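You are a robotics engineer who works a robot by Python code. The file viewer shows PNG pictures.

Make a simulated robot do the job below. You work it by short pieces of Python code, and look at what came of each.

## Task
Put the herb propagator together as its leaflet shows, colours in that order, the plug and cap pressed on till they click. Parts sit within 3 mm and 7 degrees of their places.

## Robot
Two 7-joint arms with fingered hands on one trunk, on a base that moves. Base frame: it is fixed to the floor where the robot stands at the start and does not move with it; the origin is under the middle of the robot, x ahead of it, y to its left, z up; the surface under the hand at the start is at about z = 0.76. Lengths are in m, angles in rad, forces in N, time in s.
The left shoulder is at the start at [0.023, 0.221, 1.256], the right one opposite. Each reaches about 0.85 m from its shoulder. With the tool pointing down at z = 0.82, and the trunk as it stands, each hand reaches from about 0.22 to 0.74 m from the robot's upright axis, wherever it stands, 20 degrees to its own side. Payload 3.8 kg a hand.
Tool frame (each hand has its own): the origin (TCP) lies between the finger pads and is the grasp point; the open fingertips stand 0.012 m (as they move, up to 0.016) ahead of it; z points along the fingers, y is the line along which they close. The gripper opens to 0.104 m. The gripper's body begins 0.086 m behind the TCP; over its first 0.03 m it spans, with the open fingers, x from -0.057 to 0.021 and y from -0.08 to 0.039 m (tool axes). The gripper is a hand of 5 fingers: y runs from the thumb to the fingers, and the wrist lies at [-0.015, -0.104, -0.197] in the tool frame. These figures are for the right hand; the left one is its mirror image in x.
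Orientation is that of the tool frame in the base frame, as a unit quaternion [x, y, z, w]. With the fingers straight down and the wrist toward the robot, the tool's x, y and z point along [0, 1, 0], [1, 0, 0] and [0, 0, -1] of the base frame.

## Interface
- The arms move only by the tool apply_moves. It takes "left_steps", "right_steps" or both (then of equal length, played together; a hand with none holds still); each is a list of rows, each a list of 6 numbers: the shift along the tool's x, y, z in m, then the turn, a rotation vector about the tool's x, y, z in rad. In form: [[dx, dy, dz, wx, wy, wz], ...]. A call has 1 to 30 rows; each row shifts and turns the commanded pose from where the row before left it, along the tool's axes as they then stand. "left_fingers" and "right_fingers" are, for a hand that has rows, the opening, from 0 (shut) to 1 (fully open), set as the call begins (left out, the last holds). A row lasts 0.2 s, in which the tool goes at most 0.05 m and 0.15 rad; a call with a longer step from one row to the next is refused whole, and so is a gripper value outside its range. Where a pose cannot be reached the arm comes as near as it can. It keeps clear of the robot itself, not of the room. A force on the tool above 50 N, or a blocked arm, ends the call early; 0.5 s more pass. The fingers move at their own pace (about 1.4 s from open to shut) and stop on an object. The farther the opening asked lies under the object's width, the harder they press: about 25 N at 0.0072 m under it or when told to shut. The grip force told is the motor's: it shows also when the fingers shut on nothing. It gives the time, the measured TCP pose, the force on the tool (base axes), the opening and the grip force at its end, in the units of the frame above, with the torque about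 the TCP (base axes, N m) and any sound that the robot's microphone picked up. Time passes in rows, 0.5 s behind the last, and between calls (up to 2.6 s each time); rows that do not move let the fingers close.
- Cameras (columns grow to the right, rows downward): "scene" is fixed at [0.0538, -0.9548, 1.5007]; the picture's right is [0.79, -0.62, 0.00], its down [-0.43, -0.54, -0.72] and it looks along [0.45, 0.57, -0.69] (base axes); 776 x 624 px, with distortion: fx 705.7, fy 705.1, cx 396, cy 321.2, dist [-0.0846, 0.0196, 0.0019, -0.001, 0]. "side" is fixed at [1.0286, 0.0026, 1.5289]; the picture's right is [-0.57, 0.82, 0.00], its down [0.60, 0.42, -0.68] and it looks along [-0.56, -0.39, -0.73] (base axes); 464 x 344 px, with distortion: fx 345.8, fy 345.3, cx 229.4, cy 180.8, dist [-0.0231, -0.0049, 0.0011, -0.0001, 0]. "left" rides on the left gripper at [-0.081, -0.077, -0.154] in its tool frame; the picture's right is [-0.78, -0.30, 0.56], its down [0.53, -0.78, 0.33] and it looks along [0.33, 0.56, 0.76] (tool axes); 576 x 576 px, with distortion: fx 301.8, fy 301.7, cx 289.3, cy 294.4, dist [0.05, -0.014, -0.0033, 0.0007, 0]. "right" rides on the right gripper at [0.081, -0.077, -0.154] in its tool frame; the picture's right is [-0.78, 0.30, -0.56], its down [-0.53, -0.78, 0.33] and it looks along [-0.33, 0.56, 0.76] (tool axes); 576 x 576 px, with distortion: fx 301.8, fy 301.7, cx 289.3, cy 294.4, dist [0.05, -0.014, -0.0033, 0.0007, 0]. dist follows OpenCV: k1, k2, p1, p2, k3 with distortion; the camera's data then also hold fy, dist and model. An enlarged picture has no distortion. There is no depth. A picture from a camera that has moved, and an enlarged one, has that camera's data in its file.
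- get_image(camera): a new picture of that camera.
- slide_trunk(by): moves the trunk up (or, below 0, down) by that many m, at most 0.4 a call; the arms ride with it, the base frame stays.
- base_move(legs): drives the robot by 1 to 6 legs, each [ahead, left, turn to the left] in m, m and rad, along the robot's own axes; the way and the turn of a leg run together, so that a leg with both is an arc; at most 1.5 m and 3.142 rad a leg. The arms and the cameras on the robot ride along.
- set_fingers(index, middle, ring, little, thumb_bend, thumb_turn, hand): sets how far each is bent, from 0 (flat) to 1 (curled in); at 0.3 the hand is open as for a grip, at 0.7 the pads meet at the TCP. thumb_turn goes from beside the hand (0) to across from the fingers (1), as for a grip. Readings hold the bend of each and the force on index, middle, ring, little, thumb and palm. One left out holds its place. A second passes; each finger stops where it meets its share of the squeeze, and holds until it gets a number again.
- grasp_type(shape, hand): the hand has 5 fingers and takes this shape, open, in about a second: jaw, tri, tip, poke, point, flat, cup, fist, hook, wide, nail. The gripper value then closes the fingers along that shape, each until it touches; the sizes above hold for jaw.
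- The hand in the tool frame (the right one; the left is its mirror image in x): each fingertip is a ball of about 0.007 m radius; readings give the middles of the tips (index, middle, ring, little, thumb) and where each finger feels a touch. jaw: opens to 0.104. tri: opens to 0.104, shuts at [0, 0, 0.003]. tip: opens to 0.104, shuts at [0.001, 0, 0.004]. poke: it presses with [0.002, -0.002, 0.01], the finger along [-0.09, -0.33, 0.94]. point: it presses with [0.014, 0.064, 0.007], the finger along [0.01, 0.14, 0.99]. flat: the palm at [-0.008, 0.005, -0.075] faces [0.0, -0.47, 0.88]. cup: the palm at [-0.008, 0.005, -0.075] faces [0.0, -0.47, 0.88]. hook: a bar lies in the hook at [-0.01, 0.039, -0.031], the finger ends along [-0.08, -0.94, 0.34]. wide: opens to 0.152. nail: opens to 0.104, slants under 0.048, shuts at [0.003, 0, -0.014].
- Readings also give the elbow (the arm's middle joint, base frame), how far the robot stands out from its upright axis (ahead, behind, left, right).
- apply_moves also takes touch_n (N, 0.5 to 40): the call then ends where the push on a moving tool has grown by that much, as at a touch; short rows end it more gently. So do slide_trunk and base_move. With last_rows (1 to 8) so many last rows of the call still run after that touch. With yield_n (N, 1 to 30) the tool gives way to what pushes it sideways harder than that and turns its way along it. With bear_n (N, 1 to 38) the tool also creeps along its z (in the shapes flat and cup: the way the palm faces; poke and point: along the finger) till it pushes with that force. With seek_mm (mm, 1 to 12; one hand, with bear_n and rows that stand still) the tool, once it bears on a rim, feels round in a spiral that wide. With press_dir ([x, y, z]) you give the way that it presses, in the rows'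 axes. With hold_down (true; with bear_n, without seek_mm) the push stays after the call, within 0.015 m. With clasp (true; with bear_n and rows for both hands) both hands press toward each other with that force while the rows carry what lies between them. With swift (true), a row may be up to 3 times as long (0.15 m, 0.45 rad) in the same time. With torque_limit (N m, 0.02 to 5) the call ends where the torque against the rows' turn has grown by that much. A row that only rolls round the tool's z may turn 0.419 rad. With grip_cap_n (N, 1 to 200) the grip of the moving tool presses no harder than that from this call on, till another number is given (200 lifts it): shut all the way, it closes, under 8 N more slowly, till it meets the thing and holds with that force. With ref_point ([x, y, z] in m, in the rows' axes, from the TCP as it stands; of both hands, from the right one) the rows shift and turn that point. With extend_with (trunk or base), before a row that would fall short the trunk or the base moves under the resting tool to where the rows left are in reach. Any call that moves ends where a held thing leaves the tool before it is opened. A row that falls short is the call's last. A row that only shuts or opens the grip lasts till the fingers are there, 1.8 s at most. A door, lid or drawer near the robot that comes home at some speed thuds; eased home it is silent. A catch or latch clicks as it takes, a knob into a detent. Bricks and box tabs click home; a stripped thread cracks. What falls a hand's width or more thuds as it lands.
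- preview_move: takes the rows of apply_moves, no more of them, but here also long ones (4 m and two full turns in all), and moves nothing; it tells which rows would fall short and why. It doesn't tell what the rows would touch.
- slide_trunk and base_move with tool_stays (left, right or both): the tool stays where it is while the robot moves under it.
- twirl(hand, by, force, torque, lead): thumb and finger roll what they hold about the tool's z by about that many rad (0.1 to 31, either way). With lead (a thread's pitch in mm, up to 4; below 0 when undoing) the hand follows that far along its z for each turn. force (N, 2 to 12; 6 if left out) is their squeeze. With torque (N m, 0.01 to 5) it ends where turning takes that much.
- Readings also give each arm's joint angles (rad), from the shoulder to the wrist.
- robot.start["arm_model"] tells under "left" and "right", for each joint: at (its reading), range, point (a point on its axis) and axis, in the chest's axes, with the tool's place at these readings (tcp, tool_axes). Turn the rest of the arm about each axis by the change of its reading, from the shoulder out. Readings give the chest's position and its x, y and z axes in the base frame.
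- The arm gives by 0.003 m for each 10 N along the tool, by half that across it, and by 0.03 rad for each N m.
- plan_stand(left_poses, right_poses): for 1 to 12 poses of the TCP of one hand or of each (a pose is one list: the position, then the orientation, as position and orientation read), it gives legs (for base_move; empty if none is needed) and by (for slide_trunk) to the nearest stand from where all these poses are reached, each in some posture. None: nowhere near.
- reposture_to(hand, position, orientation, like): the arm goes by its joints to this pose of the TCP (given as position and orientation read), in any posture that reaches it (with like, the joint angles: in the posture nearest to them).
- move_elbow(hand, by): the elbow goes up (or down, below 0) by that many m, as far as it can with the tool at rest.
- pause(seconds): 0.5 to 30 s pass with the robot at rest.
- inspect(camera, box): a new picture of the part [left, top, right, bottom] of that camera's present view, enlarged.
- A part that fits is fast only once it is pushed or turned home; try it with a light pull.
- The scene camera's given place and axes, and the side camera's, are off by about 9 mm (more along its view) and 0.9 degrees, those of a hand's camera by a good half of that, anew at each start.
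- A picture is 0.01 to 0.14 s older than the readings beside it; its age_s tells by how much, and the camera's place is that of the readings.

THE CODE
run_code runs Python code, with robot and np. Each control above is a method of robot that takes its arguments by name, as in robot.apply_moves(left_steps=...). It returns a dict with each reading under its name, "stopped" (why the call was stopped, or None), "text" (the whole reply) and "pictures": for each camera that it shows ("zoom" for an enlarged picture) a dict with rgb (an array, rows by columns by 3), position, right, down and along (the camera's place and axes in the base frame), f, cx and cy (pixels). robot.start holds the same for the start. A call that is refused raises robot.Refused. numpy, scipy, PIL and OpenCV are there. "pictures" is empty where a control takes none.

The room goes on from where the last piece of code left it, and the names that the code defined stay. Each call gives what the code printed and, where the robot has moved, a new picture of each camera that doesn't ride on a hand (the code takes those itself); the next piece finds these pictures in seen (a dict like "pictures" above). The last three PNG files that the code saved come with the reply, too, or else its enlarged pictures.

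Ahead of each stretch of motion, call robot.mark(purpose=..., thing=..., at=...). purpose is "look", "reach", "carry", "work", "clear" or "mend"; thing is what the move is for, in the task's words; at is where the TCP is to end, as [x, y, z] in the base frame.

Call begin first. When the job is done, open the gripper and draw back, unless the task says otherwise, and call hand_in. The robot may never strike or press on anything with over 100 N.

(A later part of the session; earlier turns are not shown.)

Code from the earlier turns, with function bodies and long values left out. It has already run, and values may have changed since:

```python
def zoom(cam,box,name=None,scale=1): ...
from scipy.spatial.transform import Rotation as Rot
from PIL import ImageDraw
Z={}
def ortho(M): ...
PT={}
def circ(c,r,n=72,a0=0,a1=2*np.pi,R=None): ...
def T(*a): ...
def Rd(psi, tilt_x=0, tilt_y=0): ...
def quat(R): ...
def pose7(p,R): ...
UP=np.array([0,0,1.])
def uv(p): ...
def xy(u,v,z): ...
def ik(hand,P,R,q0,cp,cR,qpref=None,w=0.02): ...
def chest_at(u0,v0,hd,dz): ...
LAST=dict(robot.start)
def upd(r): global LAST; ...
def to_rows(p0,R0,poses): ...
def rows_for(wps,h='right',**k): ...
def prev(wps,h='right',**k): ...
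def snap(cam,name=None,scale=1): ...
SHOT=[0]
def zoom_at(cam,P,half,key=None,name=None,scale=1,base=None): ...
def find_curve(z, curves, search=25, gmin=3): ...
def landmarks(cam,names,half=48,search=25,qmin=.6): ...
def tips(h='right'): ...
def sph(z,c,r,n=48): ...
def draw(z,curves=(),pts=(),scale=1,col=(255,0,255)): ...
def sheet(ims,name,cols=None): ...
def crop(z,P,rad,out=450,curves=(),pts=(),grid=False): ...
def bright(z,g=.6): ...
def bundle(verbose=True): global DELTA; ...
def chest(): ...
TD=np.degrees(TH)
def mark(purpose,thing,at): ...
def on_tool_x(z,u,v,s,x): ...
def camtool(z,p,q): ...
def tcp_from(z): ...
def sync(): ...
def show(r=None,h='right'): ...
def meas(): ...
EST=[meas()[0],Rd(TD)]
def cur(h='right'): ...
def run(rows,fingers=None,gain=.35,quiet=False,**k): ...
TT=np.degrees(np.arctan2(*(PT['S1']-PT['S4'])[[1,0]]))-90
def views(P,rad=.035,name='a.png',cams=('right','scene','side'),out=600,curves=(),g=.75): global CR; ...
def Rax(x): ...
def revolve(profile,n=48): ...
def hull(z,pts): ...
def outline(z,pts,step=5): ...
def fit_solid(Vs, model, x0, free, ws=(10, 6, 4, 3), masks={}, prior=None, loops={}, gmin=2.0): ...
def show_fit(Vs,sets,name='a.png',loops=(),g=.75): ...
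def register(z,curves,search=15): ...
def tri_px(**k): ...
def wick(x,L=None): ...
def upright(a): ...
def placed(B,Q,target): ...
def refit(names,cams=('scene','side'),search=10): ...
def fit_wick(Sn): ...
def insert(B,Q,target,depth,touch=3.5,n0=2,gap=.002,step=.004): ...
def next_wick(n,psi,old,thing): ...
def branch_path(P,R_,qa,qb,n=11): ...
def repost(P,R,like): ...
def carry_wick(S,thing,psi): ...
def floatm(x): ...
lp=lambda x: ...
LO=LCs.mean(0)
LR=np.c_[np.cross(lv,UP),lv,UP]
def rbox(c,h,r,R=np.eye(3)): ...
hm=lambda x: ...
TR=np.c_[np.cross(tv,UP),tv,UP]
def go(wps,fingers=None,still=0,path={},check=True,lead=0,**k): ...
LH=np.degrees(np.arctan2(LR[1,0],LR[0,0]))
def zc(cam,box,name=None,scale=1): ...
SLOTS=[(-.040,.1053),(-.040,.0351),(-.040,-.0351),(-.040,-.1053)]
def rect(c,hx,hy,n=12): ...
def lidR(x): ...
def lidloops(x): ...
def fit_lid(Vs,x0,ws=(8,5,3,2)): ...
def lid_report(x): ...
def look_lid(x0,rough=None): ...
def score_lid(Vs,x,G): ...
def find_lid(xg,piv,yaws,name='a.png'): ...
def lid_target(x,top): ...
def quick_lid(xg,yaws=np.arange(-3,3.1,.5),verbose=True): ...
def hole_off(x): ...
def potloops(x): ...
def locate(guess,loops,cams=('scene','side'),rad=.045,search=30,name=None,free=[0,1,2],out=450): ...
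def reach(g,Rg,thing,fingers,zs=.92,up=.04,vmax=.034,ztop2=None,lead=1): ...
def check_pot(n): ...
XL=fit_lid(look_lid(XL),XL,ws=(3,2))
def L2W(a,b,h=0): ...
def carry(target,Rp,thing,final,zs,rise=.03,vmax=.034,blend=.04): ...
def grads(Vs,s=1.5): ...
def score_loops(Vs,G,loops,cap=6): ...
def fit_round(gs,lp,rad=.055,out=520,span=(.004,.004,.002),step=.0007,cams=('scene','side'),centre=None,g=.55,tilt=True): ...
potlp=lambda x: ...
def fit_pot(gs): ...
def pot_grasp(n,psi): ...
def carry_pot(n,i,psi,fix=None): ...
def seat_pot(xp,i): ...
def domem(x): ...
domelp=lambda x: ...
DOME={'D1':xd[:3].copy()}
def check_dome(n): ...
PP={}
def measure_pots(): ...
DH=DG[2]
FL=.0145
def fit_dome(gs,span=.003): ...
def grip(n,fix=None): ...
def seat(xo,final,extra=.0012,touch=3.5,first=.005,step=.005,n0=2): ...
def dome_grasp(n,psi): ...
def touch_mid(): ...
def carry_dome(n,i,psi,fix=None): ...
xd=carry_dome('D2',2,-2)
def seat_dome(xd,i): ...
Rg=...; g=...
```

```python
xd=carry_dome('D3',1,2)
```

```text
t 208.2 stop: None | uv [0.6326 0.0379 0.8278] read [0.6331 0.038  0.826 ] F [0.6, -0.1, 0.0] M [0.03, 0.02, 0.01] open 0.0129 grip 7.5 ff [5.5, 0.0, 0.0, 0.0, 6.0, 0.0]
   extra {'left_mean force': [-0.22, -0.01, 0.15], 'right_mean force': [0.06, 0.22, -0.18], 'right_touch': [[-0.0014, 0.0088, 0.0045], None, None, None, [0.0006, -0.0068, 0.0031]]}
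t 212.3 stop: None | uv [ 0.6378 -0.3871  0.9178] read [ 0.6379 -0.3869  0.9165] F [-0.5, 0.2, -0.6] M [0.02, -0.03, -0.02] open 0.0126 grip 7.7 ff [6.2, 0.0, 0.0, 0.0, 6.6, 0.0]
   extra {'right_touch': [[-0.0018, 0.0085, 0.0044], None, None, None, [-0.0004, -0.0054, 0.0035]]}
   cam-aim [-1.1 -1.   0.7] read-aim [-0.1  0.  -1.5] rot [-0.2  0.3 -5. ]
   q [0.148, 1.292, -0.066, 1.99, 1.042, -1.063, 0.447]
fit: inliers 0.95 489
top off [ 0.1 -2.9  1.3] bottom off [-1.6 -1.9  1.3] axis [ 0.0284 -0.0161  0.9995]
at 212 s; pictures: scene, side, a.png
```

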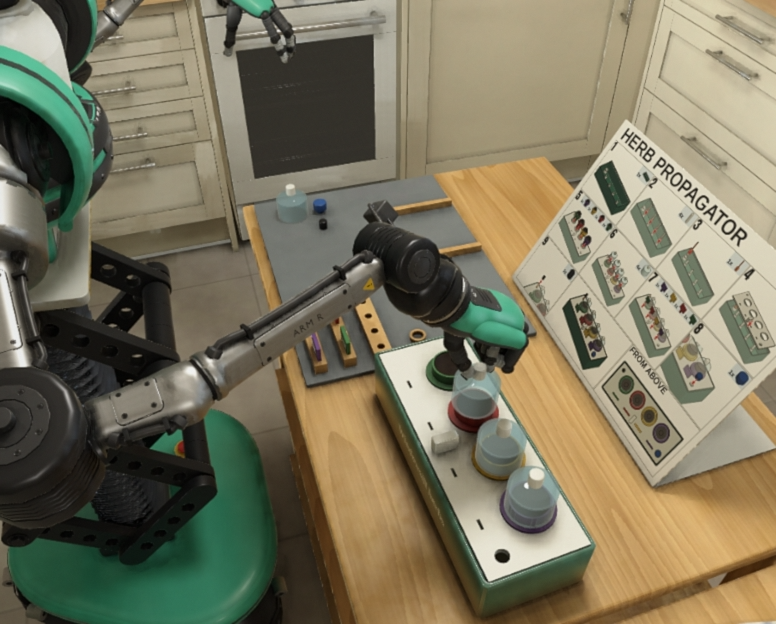

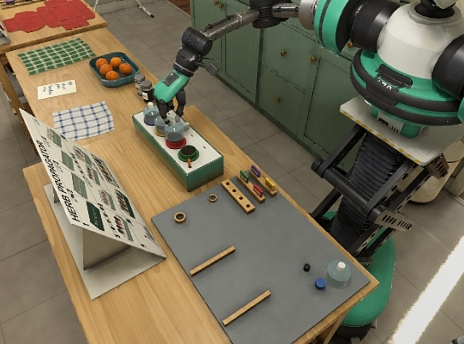

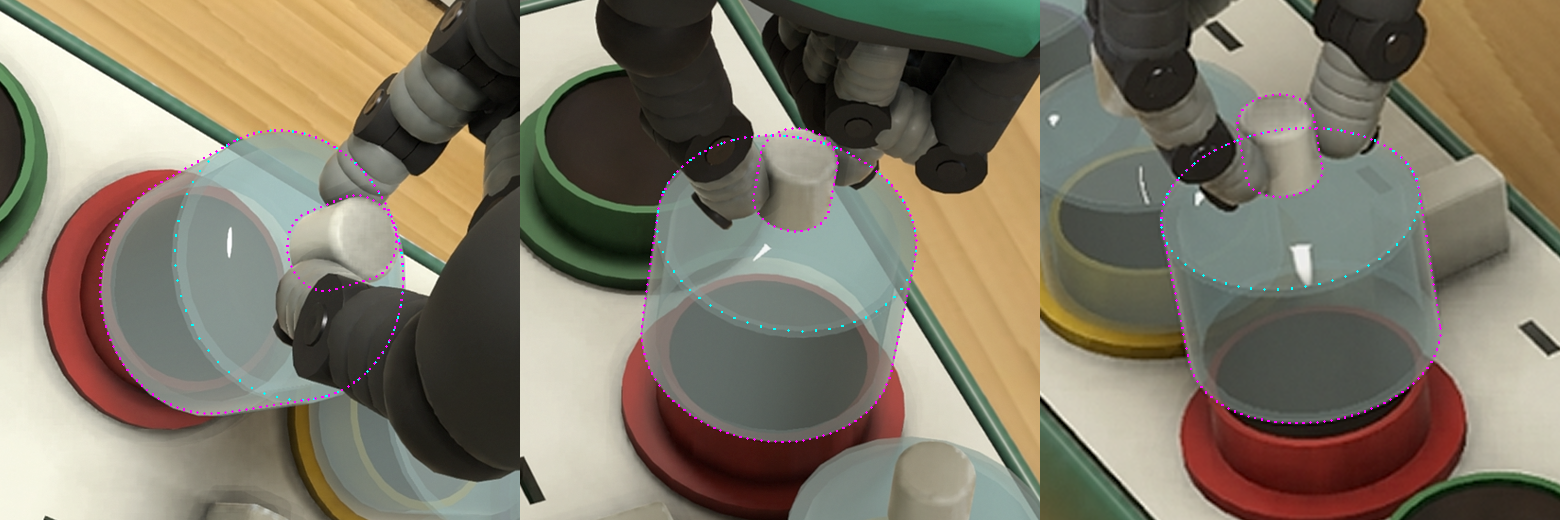

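```python
if seat_dome(xd,1):
    g,Rg=dome_grasp('D4',25); g=g+xy(0,-.0005,.0003)
    reach(g,Rg,'fourth dome',.27,zs=.945,ztop2=.91,vmax=.04); check_dome('D4')
```

```text
t 214.1 stop: None | uv [ 0.6377 -0.3845  0.896 ] read [ 0.6381 -0.3849  0.8955] F [-0.3, 0.6, -0.6] M [-0.03, 0.01, 0.03] open 0.0126 grip 8.4 ff [6.3, 0.1, 0.1, 0.0, 6.6, 0.0]
   extra {'right_touch': [[-0.0002, 0.0092, 0.0043], None, None, None, [0.0, -0.0053, 0.0034]]}
   cam-aim [-0.7 -0.6  2. ] read-aim [ 0.3 -0.6 -0.2] rot [-2.  -0.8 -4.6]
left to go mm 0.1
fit: inliers 0.91 455
top off [0.5 0.4 0.7] bottom off [0.4 0.3 0.7] axis [0.0014 0.0016 1.    ]
t 219.6 stop: None | uv [0.529  0.183  0.8286] read [0.53   0.1837 0.8283] F [0.1, 1.0, 0.2] M [0.01, -0.01, -0.01] open 0.0281 grip 0.1 ff [0.1, 0.0, 0.0, 0.1, 0.0, 0.1]
   cam-aim [0.5 1.3 0.6] read-aim [ 1.4  1.1 -0.2] rot [-1.9 -1.2 -1.3]
   q [0.96, -0.019, -1.421, 1.662, 0.276, -1.459, 1.093]
at 220 s; pictures: scene, side, a.png
```

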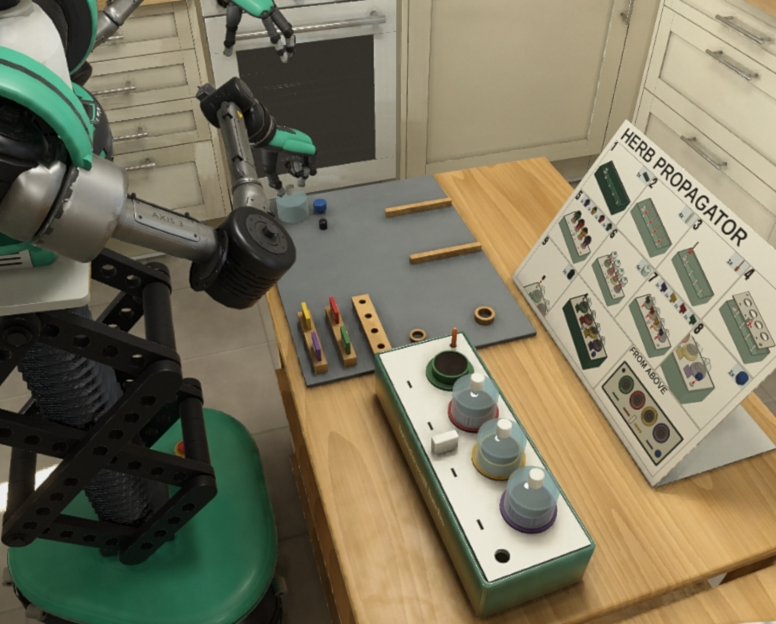

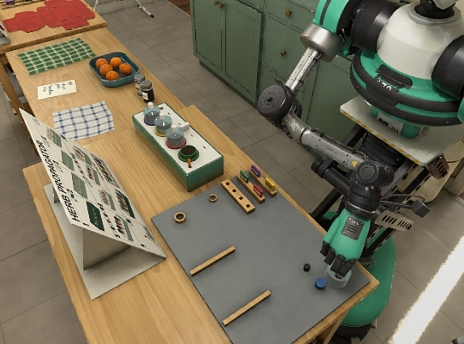

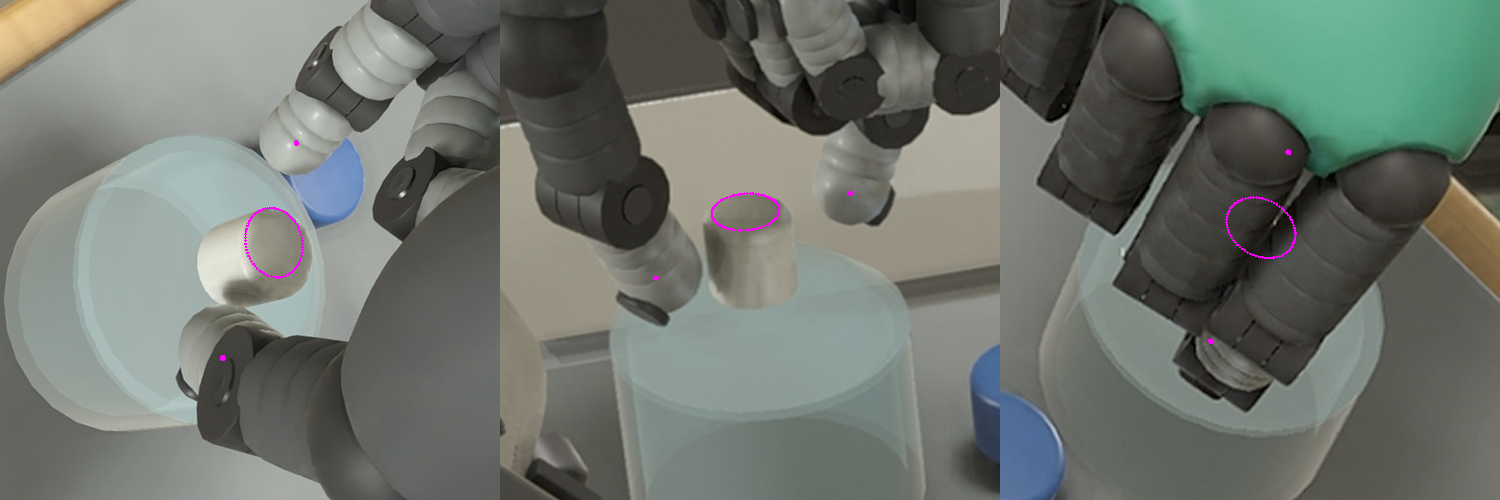

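```python
xd=carry_dome('D4',0,2,fix=cur()[1]@[0,-.0015,0])
```

```text
t 221.0 stop: None | uv [0.5279 0.1825 0.8283] read [0.5292 0.1831 0.8273] F [0.3, 0.2, 0.5] M [0.0, -0.02, 0.0] open 0.0113 grip 7.0 ff [6.0, 0.1, 0.1, 0.0, 6.1, 0.0]
   extra {'left_mean force': [0.23, -0.13, 0.08], 'right_mean force': [0.22, -0.16, 0.18], 'right_touch': [[-0.0005, 0.009, 0.0036], None, None, None, [-0.0007, -0.0076, 0.003]]}
t 225.7 stop: None | uv [ 0.634  -0.3189  0.919 ] read [ 0.6338 -0.3191  0.9199] F [0.8, -0.7, 0.0] M [0.0, 0.02, -0.03] open 0.0118 grip 7.4 ff [6.9, 0.1, 0.1, 0.0, 6.9, 0.0]
   extra {'right_touch': [[0.0002, 0.0072, 0.004], None, None, None, [-0.0005, -0.0087, 0.003]]}
   cam-aim [-1.3 -3.   1.1] read-aim [-0.5 -0.9  1.3] rot [-5.3 -0.1 -2.2]
   q [0.894, 1.401, -0.913, 2.11, 0.97, -1.026, 0.763]
fit: inliers 0.87 468
top off [-1.8 -2.8  2. ] bottom off [-2.  -2.3  2. ] axis [ 0.0033 -0.0086  1.    ]
at 226 s; pictures: scene, side, a.png
```

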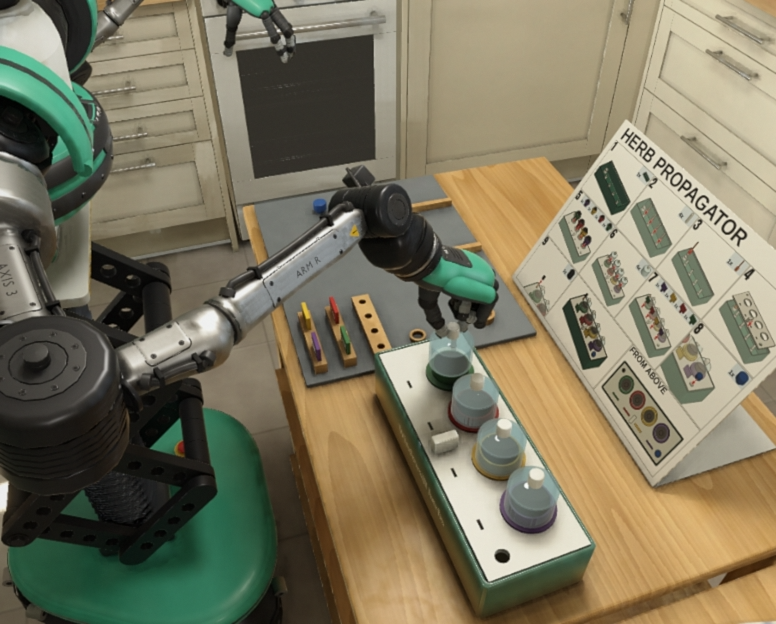

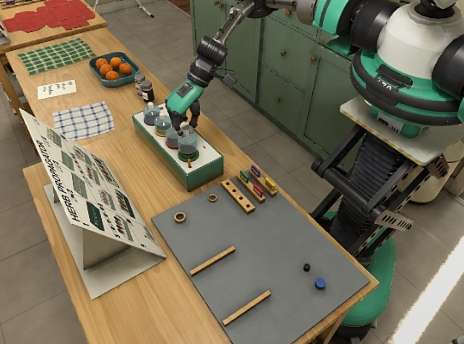

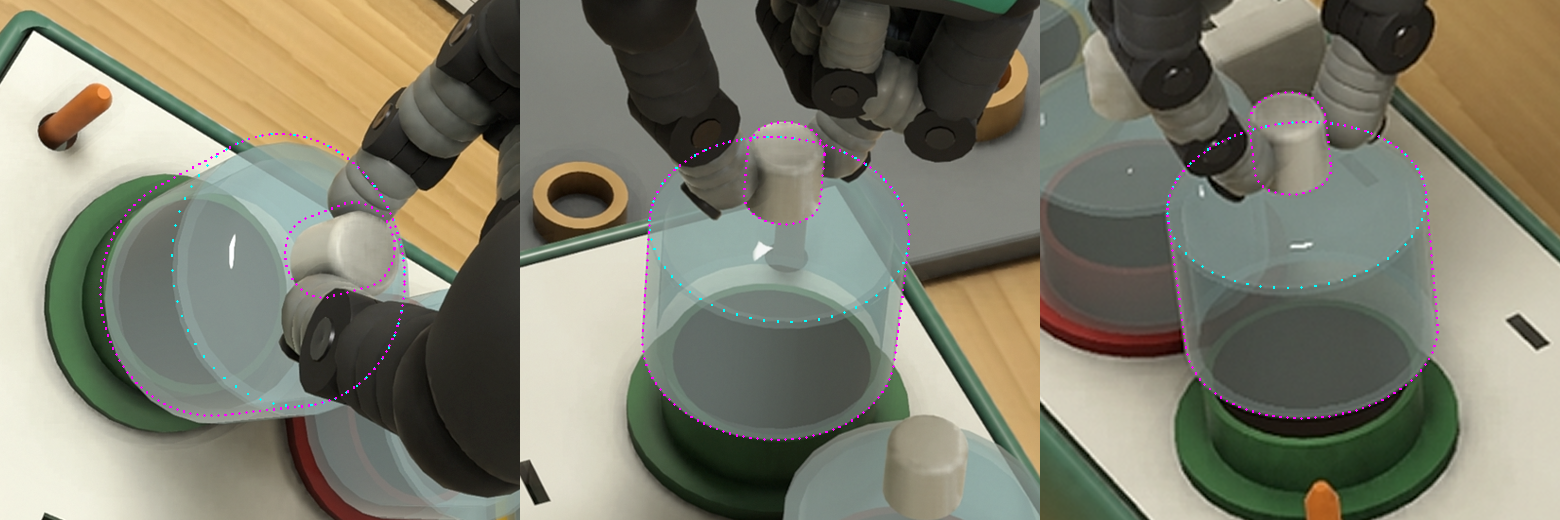

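```python
print(seat_dome(xd,0))
# labels: rounded plates standing in their racks
LAB={}; LGs={}
gs=dict(yellow=(('s_wick',1.5,141,280),('r_wick',2,232,420),('d_wick',2.5,936,250)),purple=(('s_wick',1.5,231,550),('r_wick',2,509,742),('d_wick',2.5,811,127)),
        red=(('s_wick',1.5,394,226),('r_wick',2,470,327),('d_wick',2.5,830,304)),green=(('s_wick',1.5,494,494),('r_wick',2,724,627),('d_wick',2.5,706,179)))
def labR(x): return Rot.from_rotvec(x[3:6]).as_matrix()@LR
def labm(x): return [rbox(x[:3]-labR(x)[:,2]*x[8]/2,[x[6],x[7],x[8]/2],.0012,labR(x))]
ims=[]
for n,a_ in gs.items():
    t=T(*a_); Lz={k:crop(Z[k],t-UP*.01,.03,330) for k in('s_wick','r_wick','d_wick')}
    x=fit_solid(Lz,labm,np.r_[t,0,0,0,.0032,.017,.021],list(range(9)),ws=(6,4,2),gmin=2); LAB[n]=x; print(n,uv(x[:3]),np.degrees(LR.T@x[3:6]).round(1),x[6:]*1000)
    for z in Lz.values():
        im=draw(bright(z,.8)); d=ImageDraw.Draw(im)
        for u,v in outline(z,labm(x)[0],6)[0]+.5: d.ellipse([u-.8,v-.8,u+.8,v+.8],fill=(255,0,255))
        ims.append(im)
sheet(ims,'b.png',6)
print('rack top',PT['H1nn'][2],PT['H2nn'][2])
z=zoom('scene',[650,275,705,335],'c.png',1.2)
```

```text
t 227.7 stop: None | uv [ 0.6355 -0.3163  0.8968] read [ 0.6347 -0.3176  0.8968] F [0.6, -0.1, 1.4] M [0.0, 0.0, 0.0] open 0.0118 grip 8.4 ff [6.8, 0.1, 0.0, 0.0, 6.8, 0.0]
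   extra {'right_touch': [[0.0, 0.0069, 0.0039], None, None, None, [-0.0004, -0.0079, 0.0028]]}
   cam-aim [-0.9  0.7  2.4] read-aim [-1.1 -1.5  0.5] rot [ 3.   1.7 -1.8]
left to go mm 0.3
fit: inliers 0.91 454
top off [-0.1  0.1  0.3] bottom off [-0.3  0.1  0.3] axis [0.0026 0.0011 1.    ]
True
fit: inliers 0.96 279
yellow [ 0.4884 -0.1197  0.812 ] [-0.  -0.2  0.1] [ 2.9995 17.5431 24.324 ]
fit: inliers 0.86 232
purple [ 0.4882 -0.1849  0.8114] [ 0.1 -1.2 -0.1] [ 2.9557 17.8309 21.9363]
fit: inliers 0.95 272
red [ 0.5304 -0.1201  0.8121] [-0.1 -0.   0.1] [ 2.9543 17.9436 24.7139]
fit: inliers 0.95 268
green [ 0.5304 -0.1848  0.8111] [-0.1  0.1  0. ] [ 2.9786 18.205  23.7462]
rack top 0.7871907861291069 0.787130666194229
at 228 s; pictures: scene, side, a.png, b.png, c.png
```

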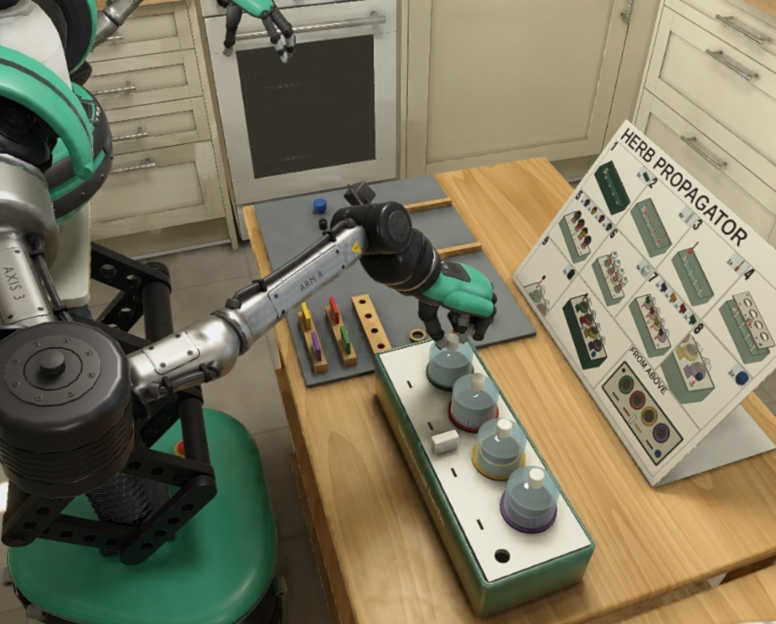

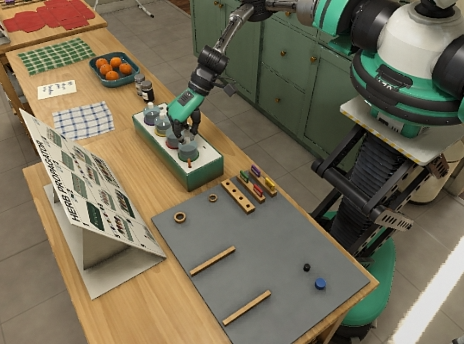

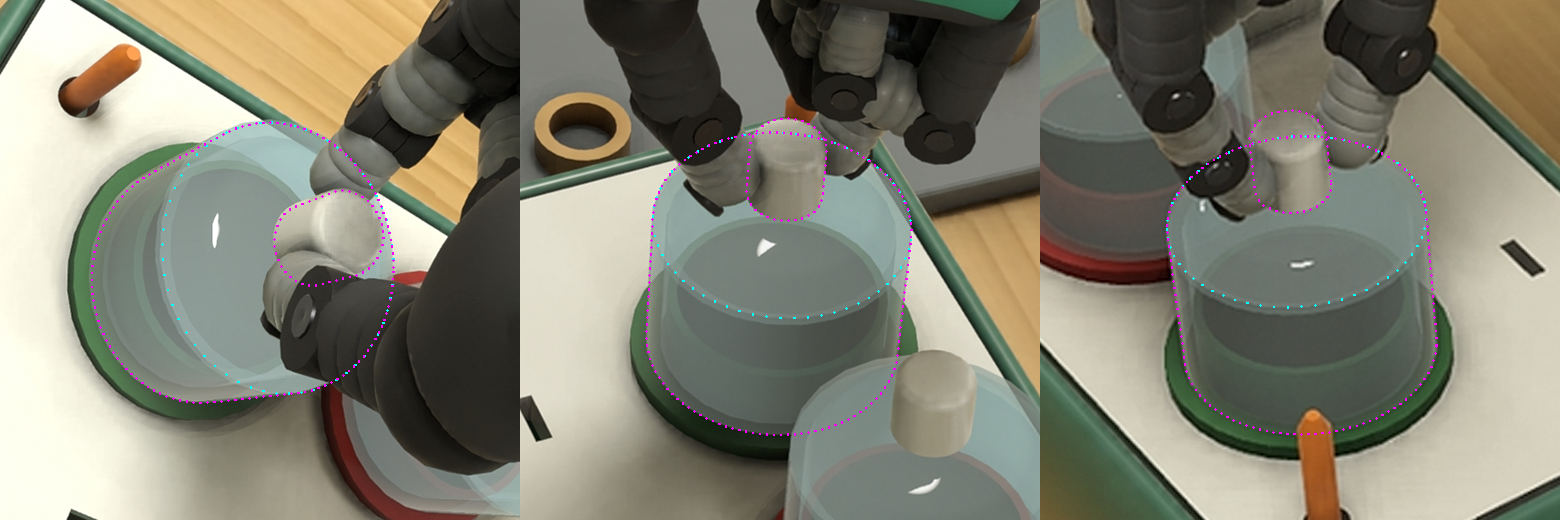

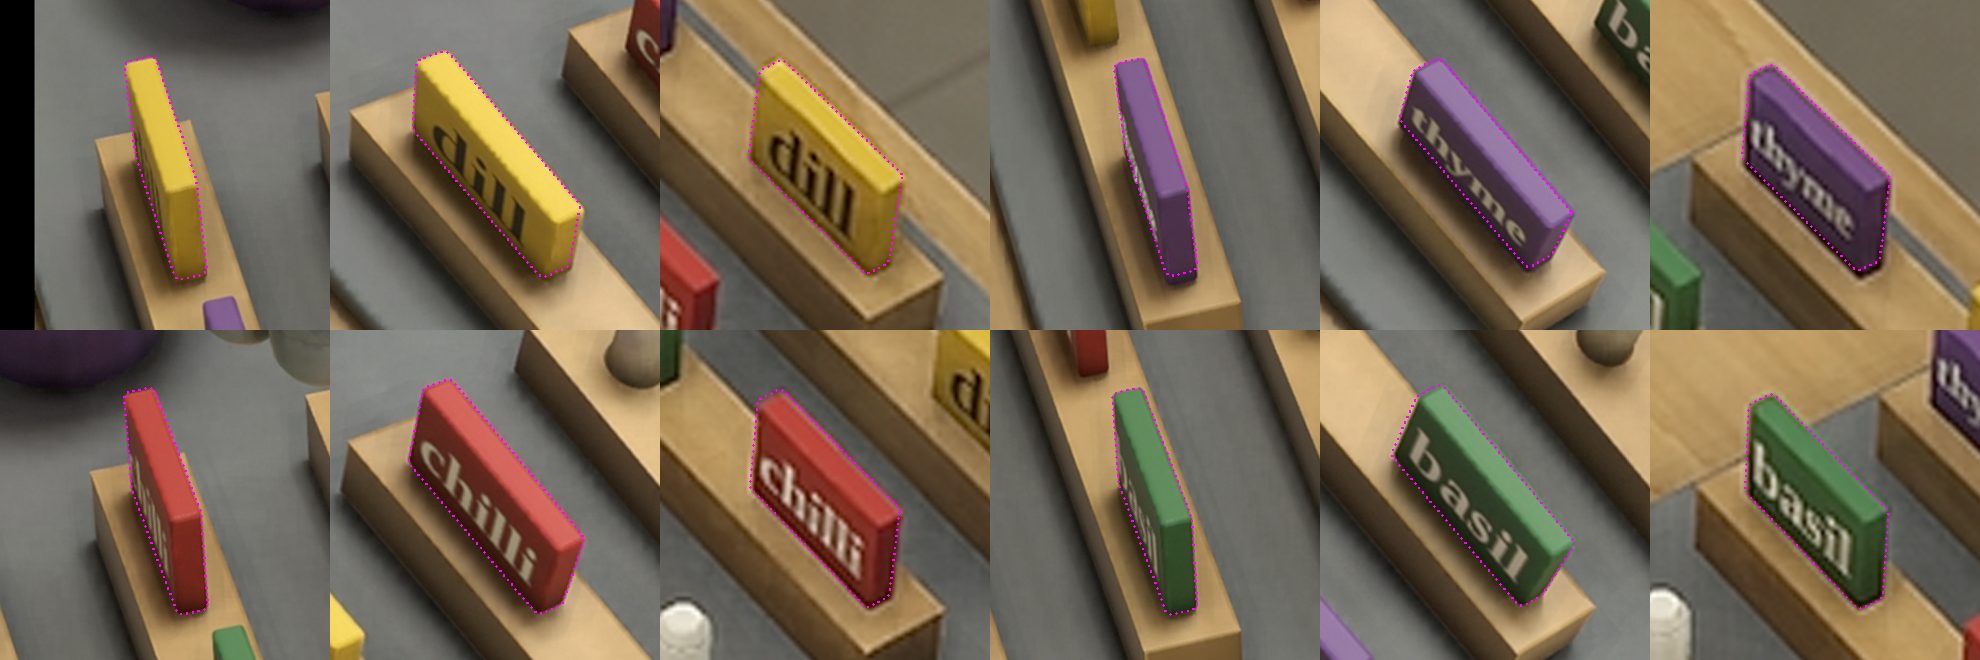

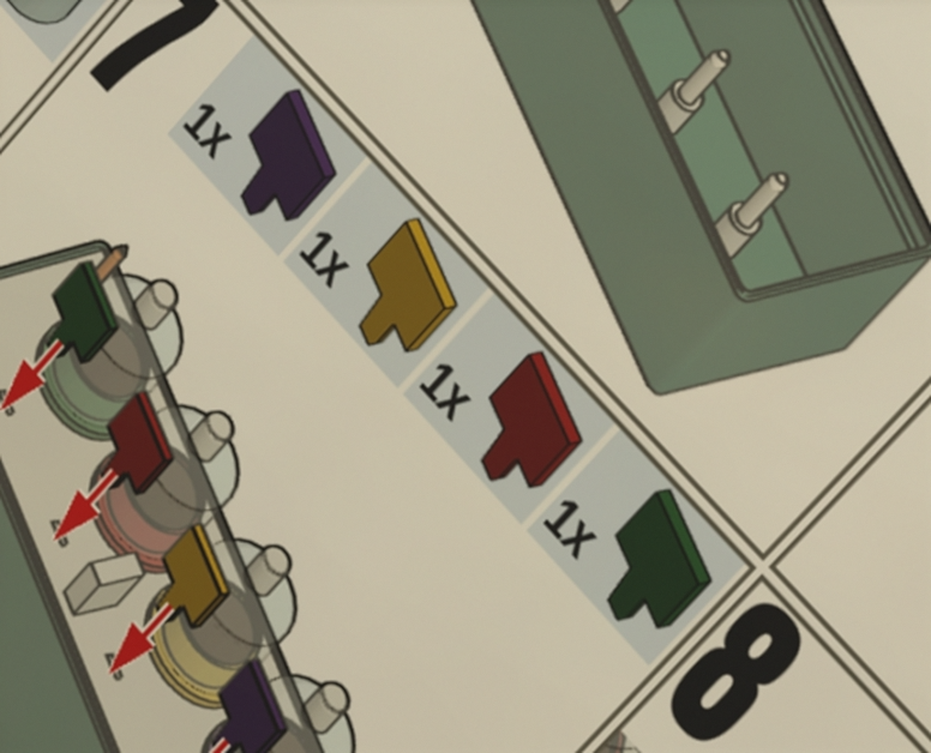

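```python
cc=chest(); qn=np.array(LAST['right_joint angles'])
for roll in(0,-12,-18,-25):
    print('roll',roll)
    for nm,P,hd in (('purple',LAB['purple'][:3],LH),('yellow',LAB['yellow'][:3],LH),('yellow up',LAB['yellow'][:3]+UP*.08,LH),('slot4',L2W(*SLOTS[3],.02),TT),('slot1',L2W(*SLOTS[0],.02),TT)):
        q,e,el=ik('right',P,Rd(hd,-4,roll),np.array([.7,1.0,-.9,2.1,.6,-1.3,1.1]),*cc); print('  ',nm,q.round(2),round(e*1000,1))
print(Rd(0,-4,-18)[:,2])
sl=lambda x:[rect((0,0),x[6],x[7],14)@LR.T+x[:3]]
for n,ks in (('slot1',('s_far','l_far','r_lid')),('slot4',('s_float','r_float'))):
    Sz={k:crop(Z[k],PT[n],.015,300) for k in ks}
    x=fit_solid(Sz,lambda x:[],np.r_[PT[n],0,0,0,.0019,.0074],[0,1,6,7],ws=(4,2),loops={k:sl for k in ks}); print(n,x[6:]*2000,LR.T@(x[:3]-LO))
XL=fit_lid(look_lid(XL),XL,ws=(2,2)); lid_report(XL)
```

```text
roll 0
   purple [ 0.41  1.21 -1.07  2.5   0.06 -1.26  1.38] 0.2
   yellow [ 0.49  0.92 -1.16  2.45 -0.01 -1.48  1.33] 0.0
   yellow up [ 0.63  0.79 -1.02  2.5   0.24 -1.77  1.21] 17.8
   slot4 [-0.17  0.82  0.54  1.75  1.07 -1.11 -0.29] 0.0
   slot1 [ 0.63  1.57 -0.97  2.26  0.62 -0.76  1.07] 0.0
roll -12
   purple [ 0.5   1.04 -1.17  2.47 -0.02 -1.56  1.25] 0.0
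   yellow [ 0.6   0.77 -1.29  2.38 -0.07 -1.75  1.24] 0.0
   yellow up [ 0.77  0.72 -1.21  2.5   0.13 -1.97  1.19] 3.6
   slot4 [-0.29  0.89  0.49  1.88  0.85 -1.01 -0.13] 0.1
   slot1 [ 0.62  1.45 -0.94  2.3   0.45 -1.05  1.04] 0.0
roll -18
   purple [ 0.56  0.95 -1.24  2.44 -0.07 -1.7   1.19] 0.0
   yellow [ 0.66  0.7  -1.36  2.33 -0.1  -1.86  1.2 ] 0.0
   yellow up [ 1.21  0.71 -1.59  2.48  0.37 -2.    1.47] 0.1
   slot4 [-0.34  0.93  0.46  1.93  0.71 -0.97 -0.03] 0.1
   slot1 [ 0.62  1.38 -0.95  2.31  0.37 -1.2   1.  ] 0.0
roll -25
   purple [ 0.62  0.86 -1.32  2.39 -0.12 -1.84  1.14] 0.0
   yellow [ 0.72  0.61 -1.43  2.27 -0.12 -1.98  1.17] 0.0
   yellow up [ 1.55  0.56 -1.88  2.41  0.62 -2.    1.68] 0.1
   slot4 [-0.38  0.98  0.41  1.98  0.54 -0.96  0.09] 0.1
   slot1 [ 0.64  1.29 -0.98  2.31  0.26 -1.35  0.95] 0.0
[ 0.0663 -0.309  -0.9487]
fit: inliers 0.97 107
slot1 [ 3.5518 14.3595] [-0.0401  0.1053  0.0001]
fit: inliers 0.96 76
slot4 [ 3.5986 14.3251] [-0.0401 -0.1052  0.0001]
fit: inliers 0.92 642
lid in tank frame: mm [  0.36  -0.24 836.12] deg (about depth, length, up) [ 0.1  -0.14  0.18]
at 228 s; pictures: 745_zoom.png, 747_zoom.png, 749_zoom.png
```

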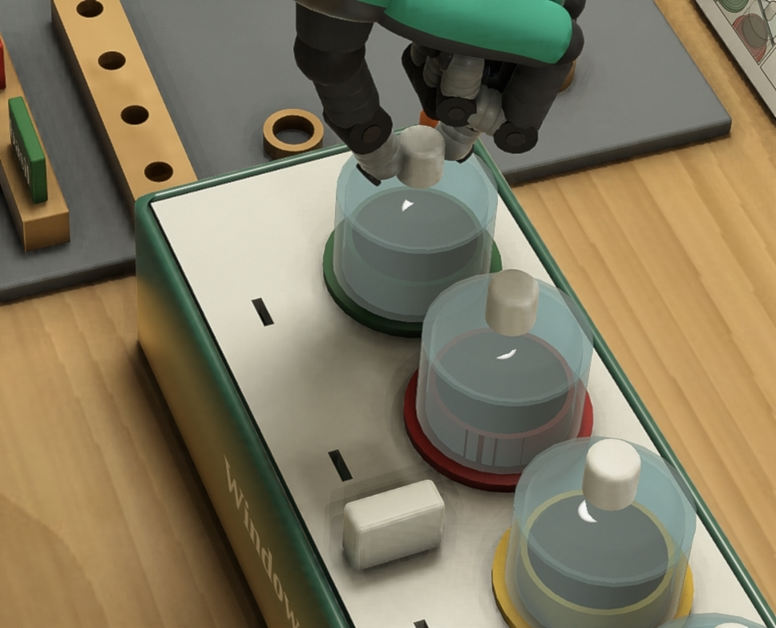

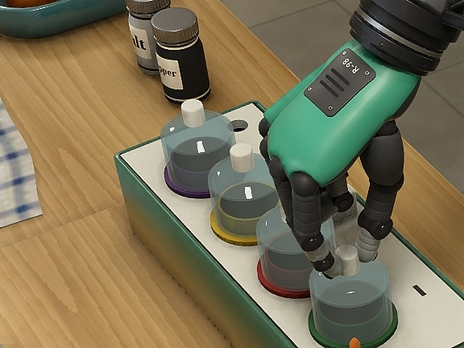

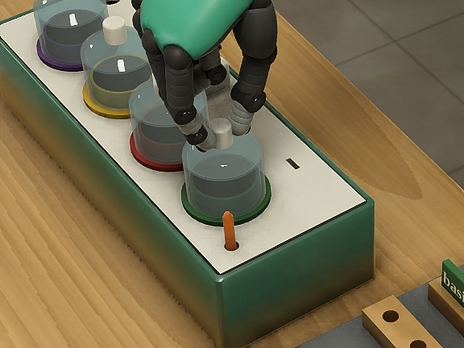

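```python
c_up=(np.array([0.1208,-0.0566,1.258]),ortho(np.array([[0.9346,-0.353,-0.0443],[0.3533,0.9355,-0.0001],[0.0415,-0.0156,0.999]]).T))
c_up2=(c_up[0]+xy(-.008,0,.04),c_up[1])
for c_ in (c_up,c_up2):
  print('chest',c_[0][2])
  for nm,P,R_ in (('purple',LAB['purple'][:3],Rd(LH,-4,-18)),('purple up',LAB['purple'][:3]+UP*.09,Rd(LH,-4,-18)),('yellow',LAB['yellow'][:3],Rd(LH,-4,-18)),('yellow up',LAB['yellow'][:3]+UP*.08,Rd(LH,-4,-18)),('mid',xy(.53,-.25,.90),Rd(LH,-4,-18)),('slot4',L2W(*SLOTS[3],.02),Rd(TT,-4,-18)),('slot1',L2W(*SLOTS[0],.02),Rd(TT,-4,-18)),
     ('plug',xy(.565,.19,.787),Rd(TD+25)),('phole',L2W(-.034,-.146,.012),Rd(TD-25)),('cap',xy(.57,.125,.783),Rd(TD+10,0,-25)),('rod',L2W(.039,.149,.035),Rd(TD-25,0,-25))):
        q,e,el=ik('right',P,R_,np.array([.7,1.0,-.9,2.1,.6,-1.3,1.1]),*c_); print('  ',nm,q.round(2),round(e*1000,1))
```

```text
chest 1.258
   purple [ 0.45  0.88 -1.31  2.18 -0.17 -1.51  1.26] 0.0
   purple up [ 0.56  0.95 -1.24  2.41  0.   -1.69  1.18] 0.0
   yellow [ 0.52  0.66 -1.4   2.09 -0.18 -1.64  1.27] 0.0
   yellow up [ 0.64  0.69 -1.36  2.29 -0.05 -1.83  1.21] 0.0
   mid [ 0.54  1.14 -1.1   2.34  0.14 -1.44  1.13] 0.0
   slot4 [ 0.51  1.53 -1.07  1.73  0.46 -0.47  0.86] 0.0
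   slot1 [ 0.51  1.22 -1.06  2.09  0.18 -1.09  1.05] 0.0
   plug [ 0.75 -0.11 -1.4   1.19  0.15 -1.06  1.  ] 0.0
   phole [ 0.51  1.45 -0.99  1.5   0.92 -0.53  0.88] 0.0
   cap [ 0.8  -0.27 -1.54  0.99  0.   -1.49  1.13] 0.1
   rod [ 0.85  0.67 -1.15  1.63  0.25 -1.67  1.12] 0.0
chest 1.298
   purple [ 0.42  0.83 -1.33  2.04 -0.22 -1.42  1.29] 0.0
   purple up [ 0.52  0.92 -1.27  2.3  -0.07 -1.6   1.2 ] 0.0
   yellow [ 0.49  0.63 -1.41  1.95 -0.22 -1.54  1.3 ] 0.0
   yellow up [ 0.59  0.68 -1.37  2.18 -0.11 -1.72  1.23] 0.0
   mid [ 0.51  1.08 -1.14  2.23  0.05 -1.37  1.15] 0.0
   slot4 [ 0.47  1.41 -1.06  1.6   0.38 -0.44  0.88] 0.0
   slot1 [ 0.49  1.13 -1.09  1.97  0.1  -1.03  1.07] 0.0
   plug [ 0.72 -0.17 -1.41  1.    0.11 -0.93  1.  ] 0.1
   phole [ 0.48  1.33 -0.96  1.37  0.87 -0.49  0.86] 0.0
   cap [ 0.76 -0.35 -1.55  0.75 -0.03 -1.33  1.15] 0.1
   rod [ 0.82  0.62 -1.18  1.5   0.21 -1.58  1.14] 0.0
at 228 s; pictures: none, as the robot has not moved
```

```python
p,R=cur(); mark('clear','fourth dome',p+UP*.08)
go([],fingers=.3,still=1,quiet=True)
r=upd(robot.slide_trunk(by=0.08)); SHOT[0]+=1; sync(); EST[:]=[meas()[0],R]; show(r); print(r['chest position'])
for n in LAB: LAB[n][2]=.8113; LAB[n][3:6]=0; LAB[n][6:]=[.003,.018,.024]
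PINCH=np.array([0,-.0007,.0037])
def lab_grasp(n):
    Rg=Rd(LH,-4,-18); return LAB[n][:3]+LR@[0,.008,-.007]-Rg@PINCH,Rg
def check_lab(n,name='a.png'):
    tp=tips(); views(LAB[n][:3]-[0,0,.006],.035,name=None,out=520); show_fit(CR,labm(LAB[n]),name=name,loops=[circ(tp[i],.0003) for i in(0,4)])
g,Rg=lab_grasp('purple'); p,R=cur(); mark('reach','purple label',g)
go([(xy(.53,-.22,.93),Rd(LH,-3,-12)),(g+UP*.06,Rg),(g,Rg)],fingers=.16,path=dict(blend=.04,vmax=.028)); check_lab('purple')
```

```text
t 230.9 stop: None | uv [ 0.6362 -0.3166  0.975 ] read [ 0.6364 -0.3161  0.9739] F [0.1, 0.5, -0.4] M [0.0, 0.0, -0.02] open 0.0303 grip 0.0 ff [0.0, 0.1, 0.1, 0.0, 0.0, 0.1]
[0.1208, -0.0559, 1.2591]
t 234.3 stop: None | uv [ 0.4882 -0.1756  0.808 ] read [ 0.4881 -0.1745  0.8081] F [0.4, 0.6, 0.6] M [-0.02, -0.01, 0.0] open 0.0146 grip 0.0 ff [0.1, 0.0, 0.1, 0.0, 0.1, 0.0]
   cam-aim [-1.8 -0.6  0.6] read-aim [-0.5  1.2  0.2] rot [ 0.9  2.7 -3.3]
   q [0.307, 0.812, -1.175, 2.154, -0.236, -1.504, 1.173]
at 234 s; pictures: scene, side, a.png
```

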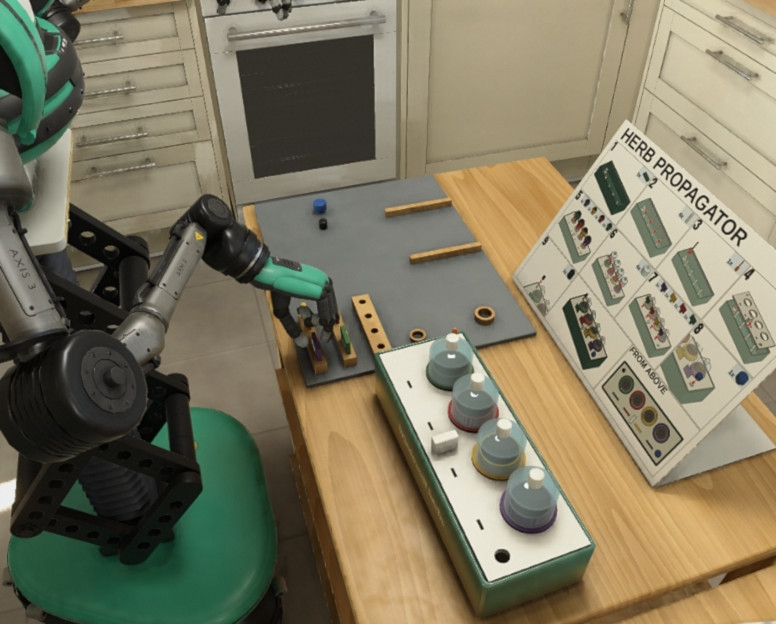

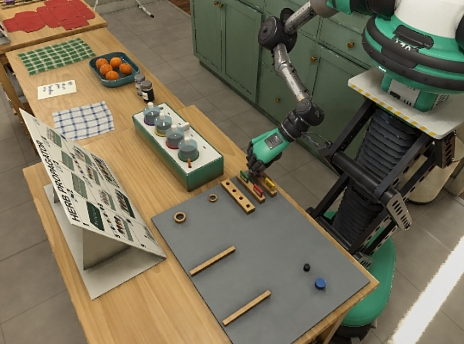

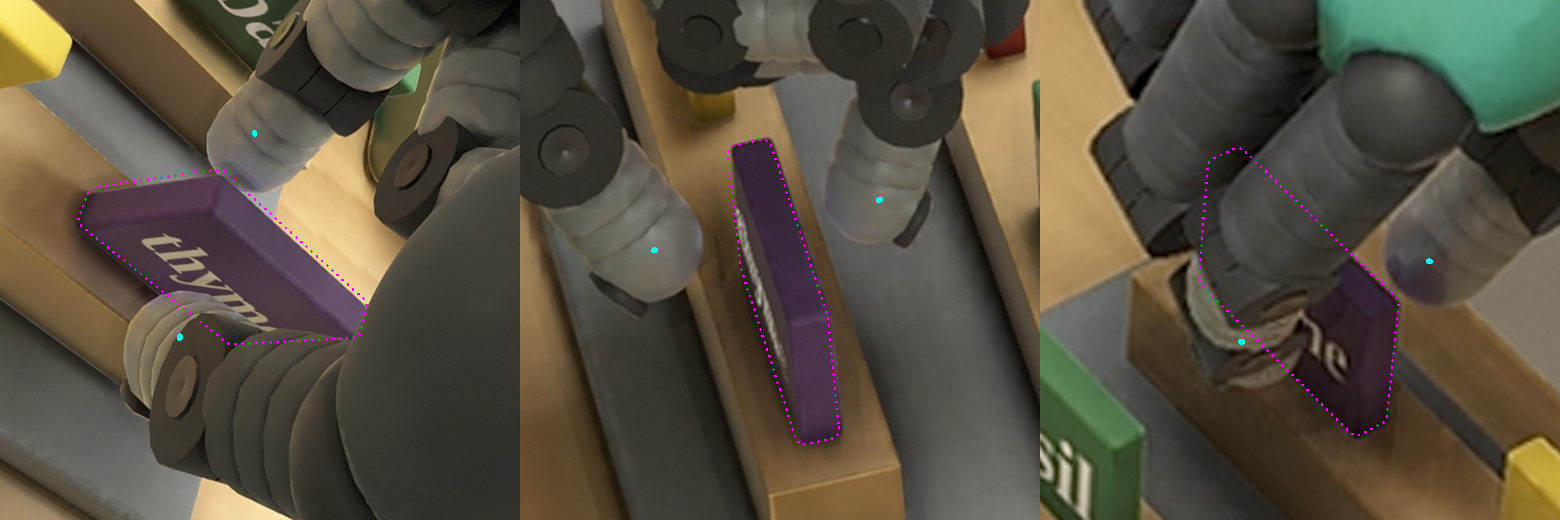

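```python
def carry_lab(n,i,fix=None):
    grip(8,fix); p,R=cur(); Q=lidR(XL)@LR.T; Q=Rot.from_rotvec([0,0,Rot.from_matrix(Q).as_rotvec()[2]]).as_matrix()
    top=L2W(*SLOTS[i],.024+.023); t,Rp=placed(LAB[n][:3],Q,top)
    mark('carry',n+' label into its slot',t-UP*.023)
    go([(p+UP*.03,R),(np.r_[p[:2],.92],R),(np.r_[t[:2],.92]-TR[:,0]*.008,Rp),(t,Rp)],path=dict(blend=.035,vmax=.032))
    return top
top=carry_lab('purple',3)
views(top-UP*.022,.04,name='a.png',out=600,curves=[rect((0,0),.0018,.0072)@lidR(XL).T+L2W(*SLOTS[3])],g=.6);
```

```text
t 235.8 stop: None | uv [ 0.4882 -0.1756  0.808 ] read [ 0.4885 -0.1746  0.8082] F [0.2, -0.9, -0.1] M [-0.03, -0.01, 0.0] open 0.0 grip 7.9 ff [8.6, 0.1, 0.0, 0.0, 7.7, 0.1]
   extra {'left_mean force': [-0.01, -0.14, -0.18], 'right_mean force': [0.26, 0.2, 0.0], 'right_touch': [[0.0002, 0.0017, 0.0051], None, None, None, [0.0014, -0.0035, 0.003]]}
t 239.9 stop: None | uv [ 0.5887 -0.5218  0.88  ] read [ 0.5883 -0.5212  0.8794] F [0.5, 0.2, 0.2] M [0.01, 0.0, 0.01] open 0.0 grip 8.1 ff [8.2, 0.1, 0.1, 0.1, 8.1, 0.0]
   extra {'right_touch': [[0.0022, 0.0015, 0.0034], None, None, None, [0.0009, -0.0041, 0.0029]]}
   cam-aim [-0.6 -1.3  2.6] read-aim [-0.6  0.5 -0.1] rot [ 1.5 -3.9 -3. ]
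   q [0.236, 1.573, -0.768, 1.796, 0.518, -0.503, 0.827]
at 240 s; pictures: scene, side, a.png
```

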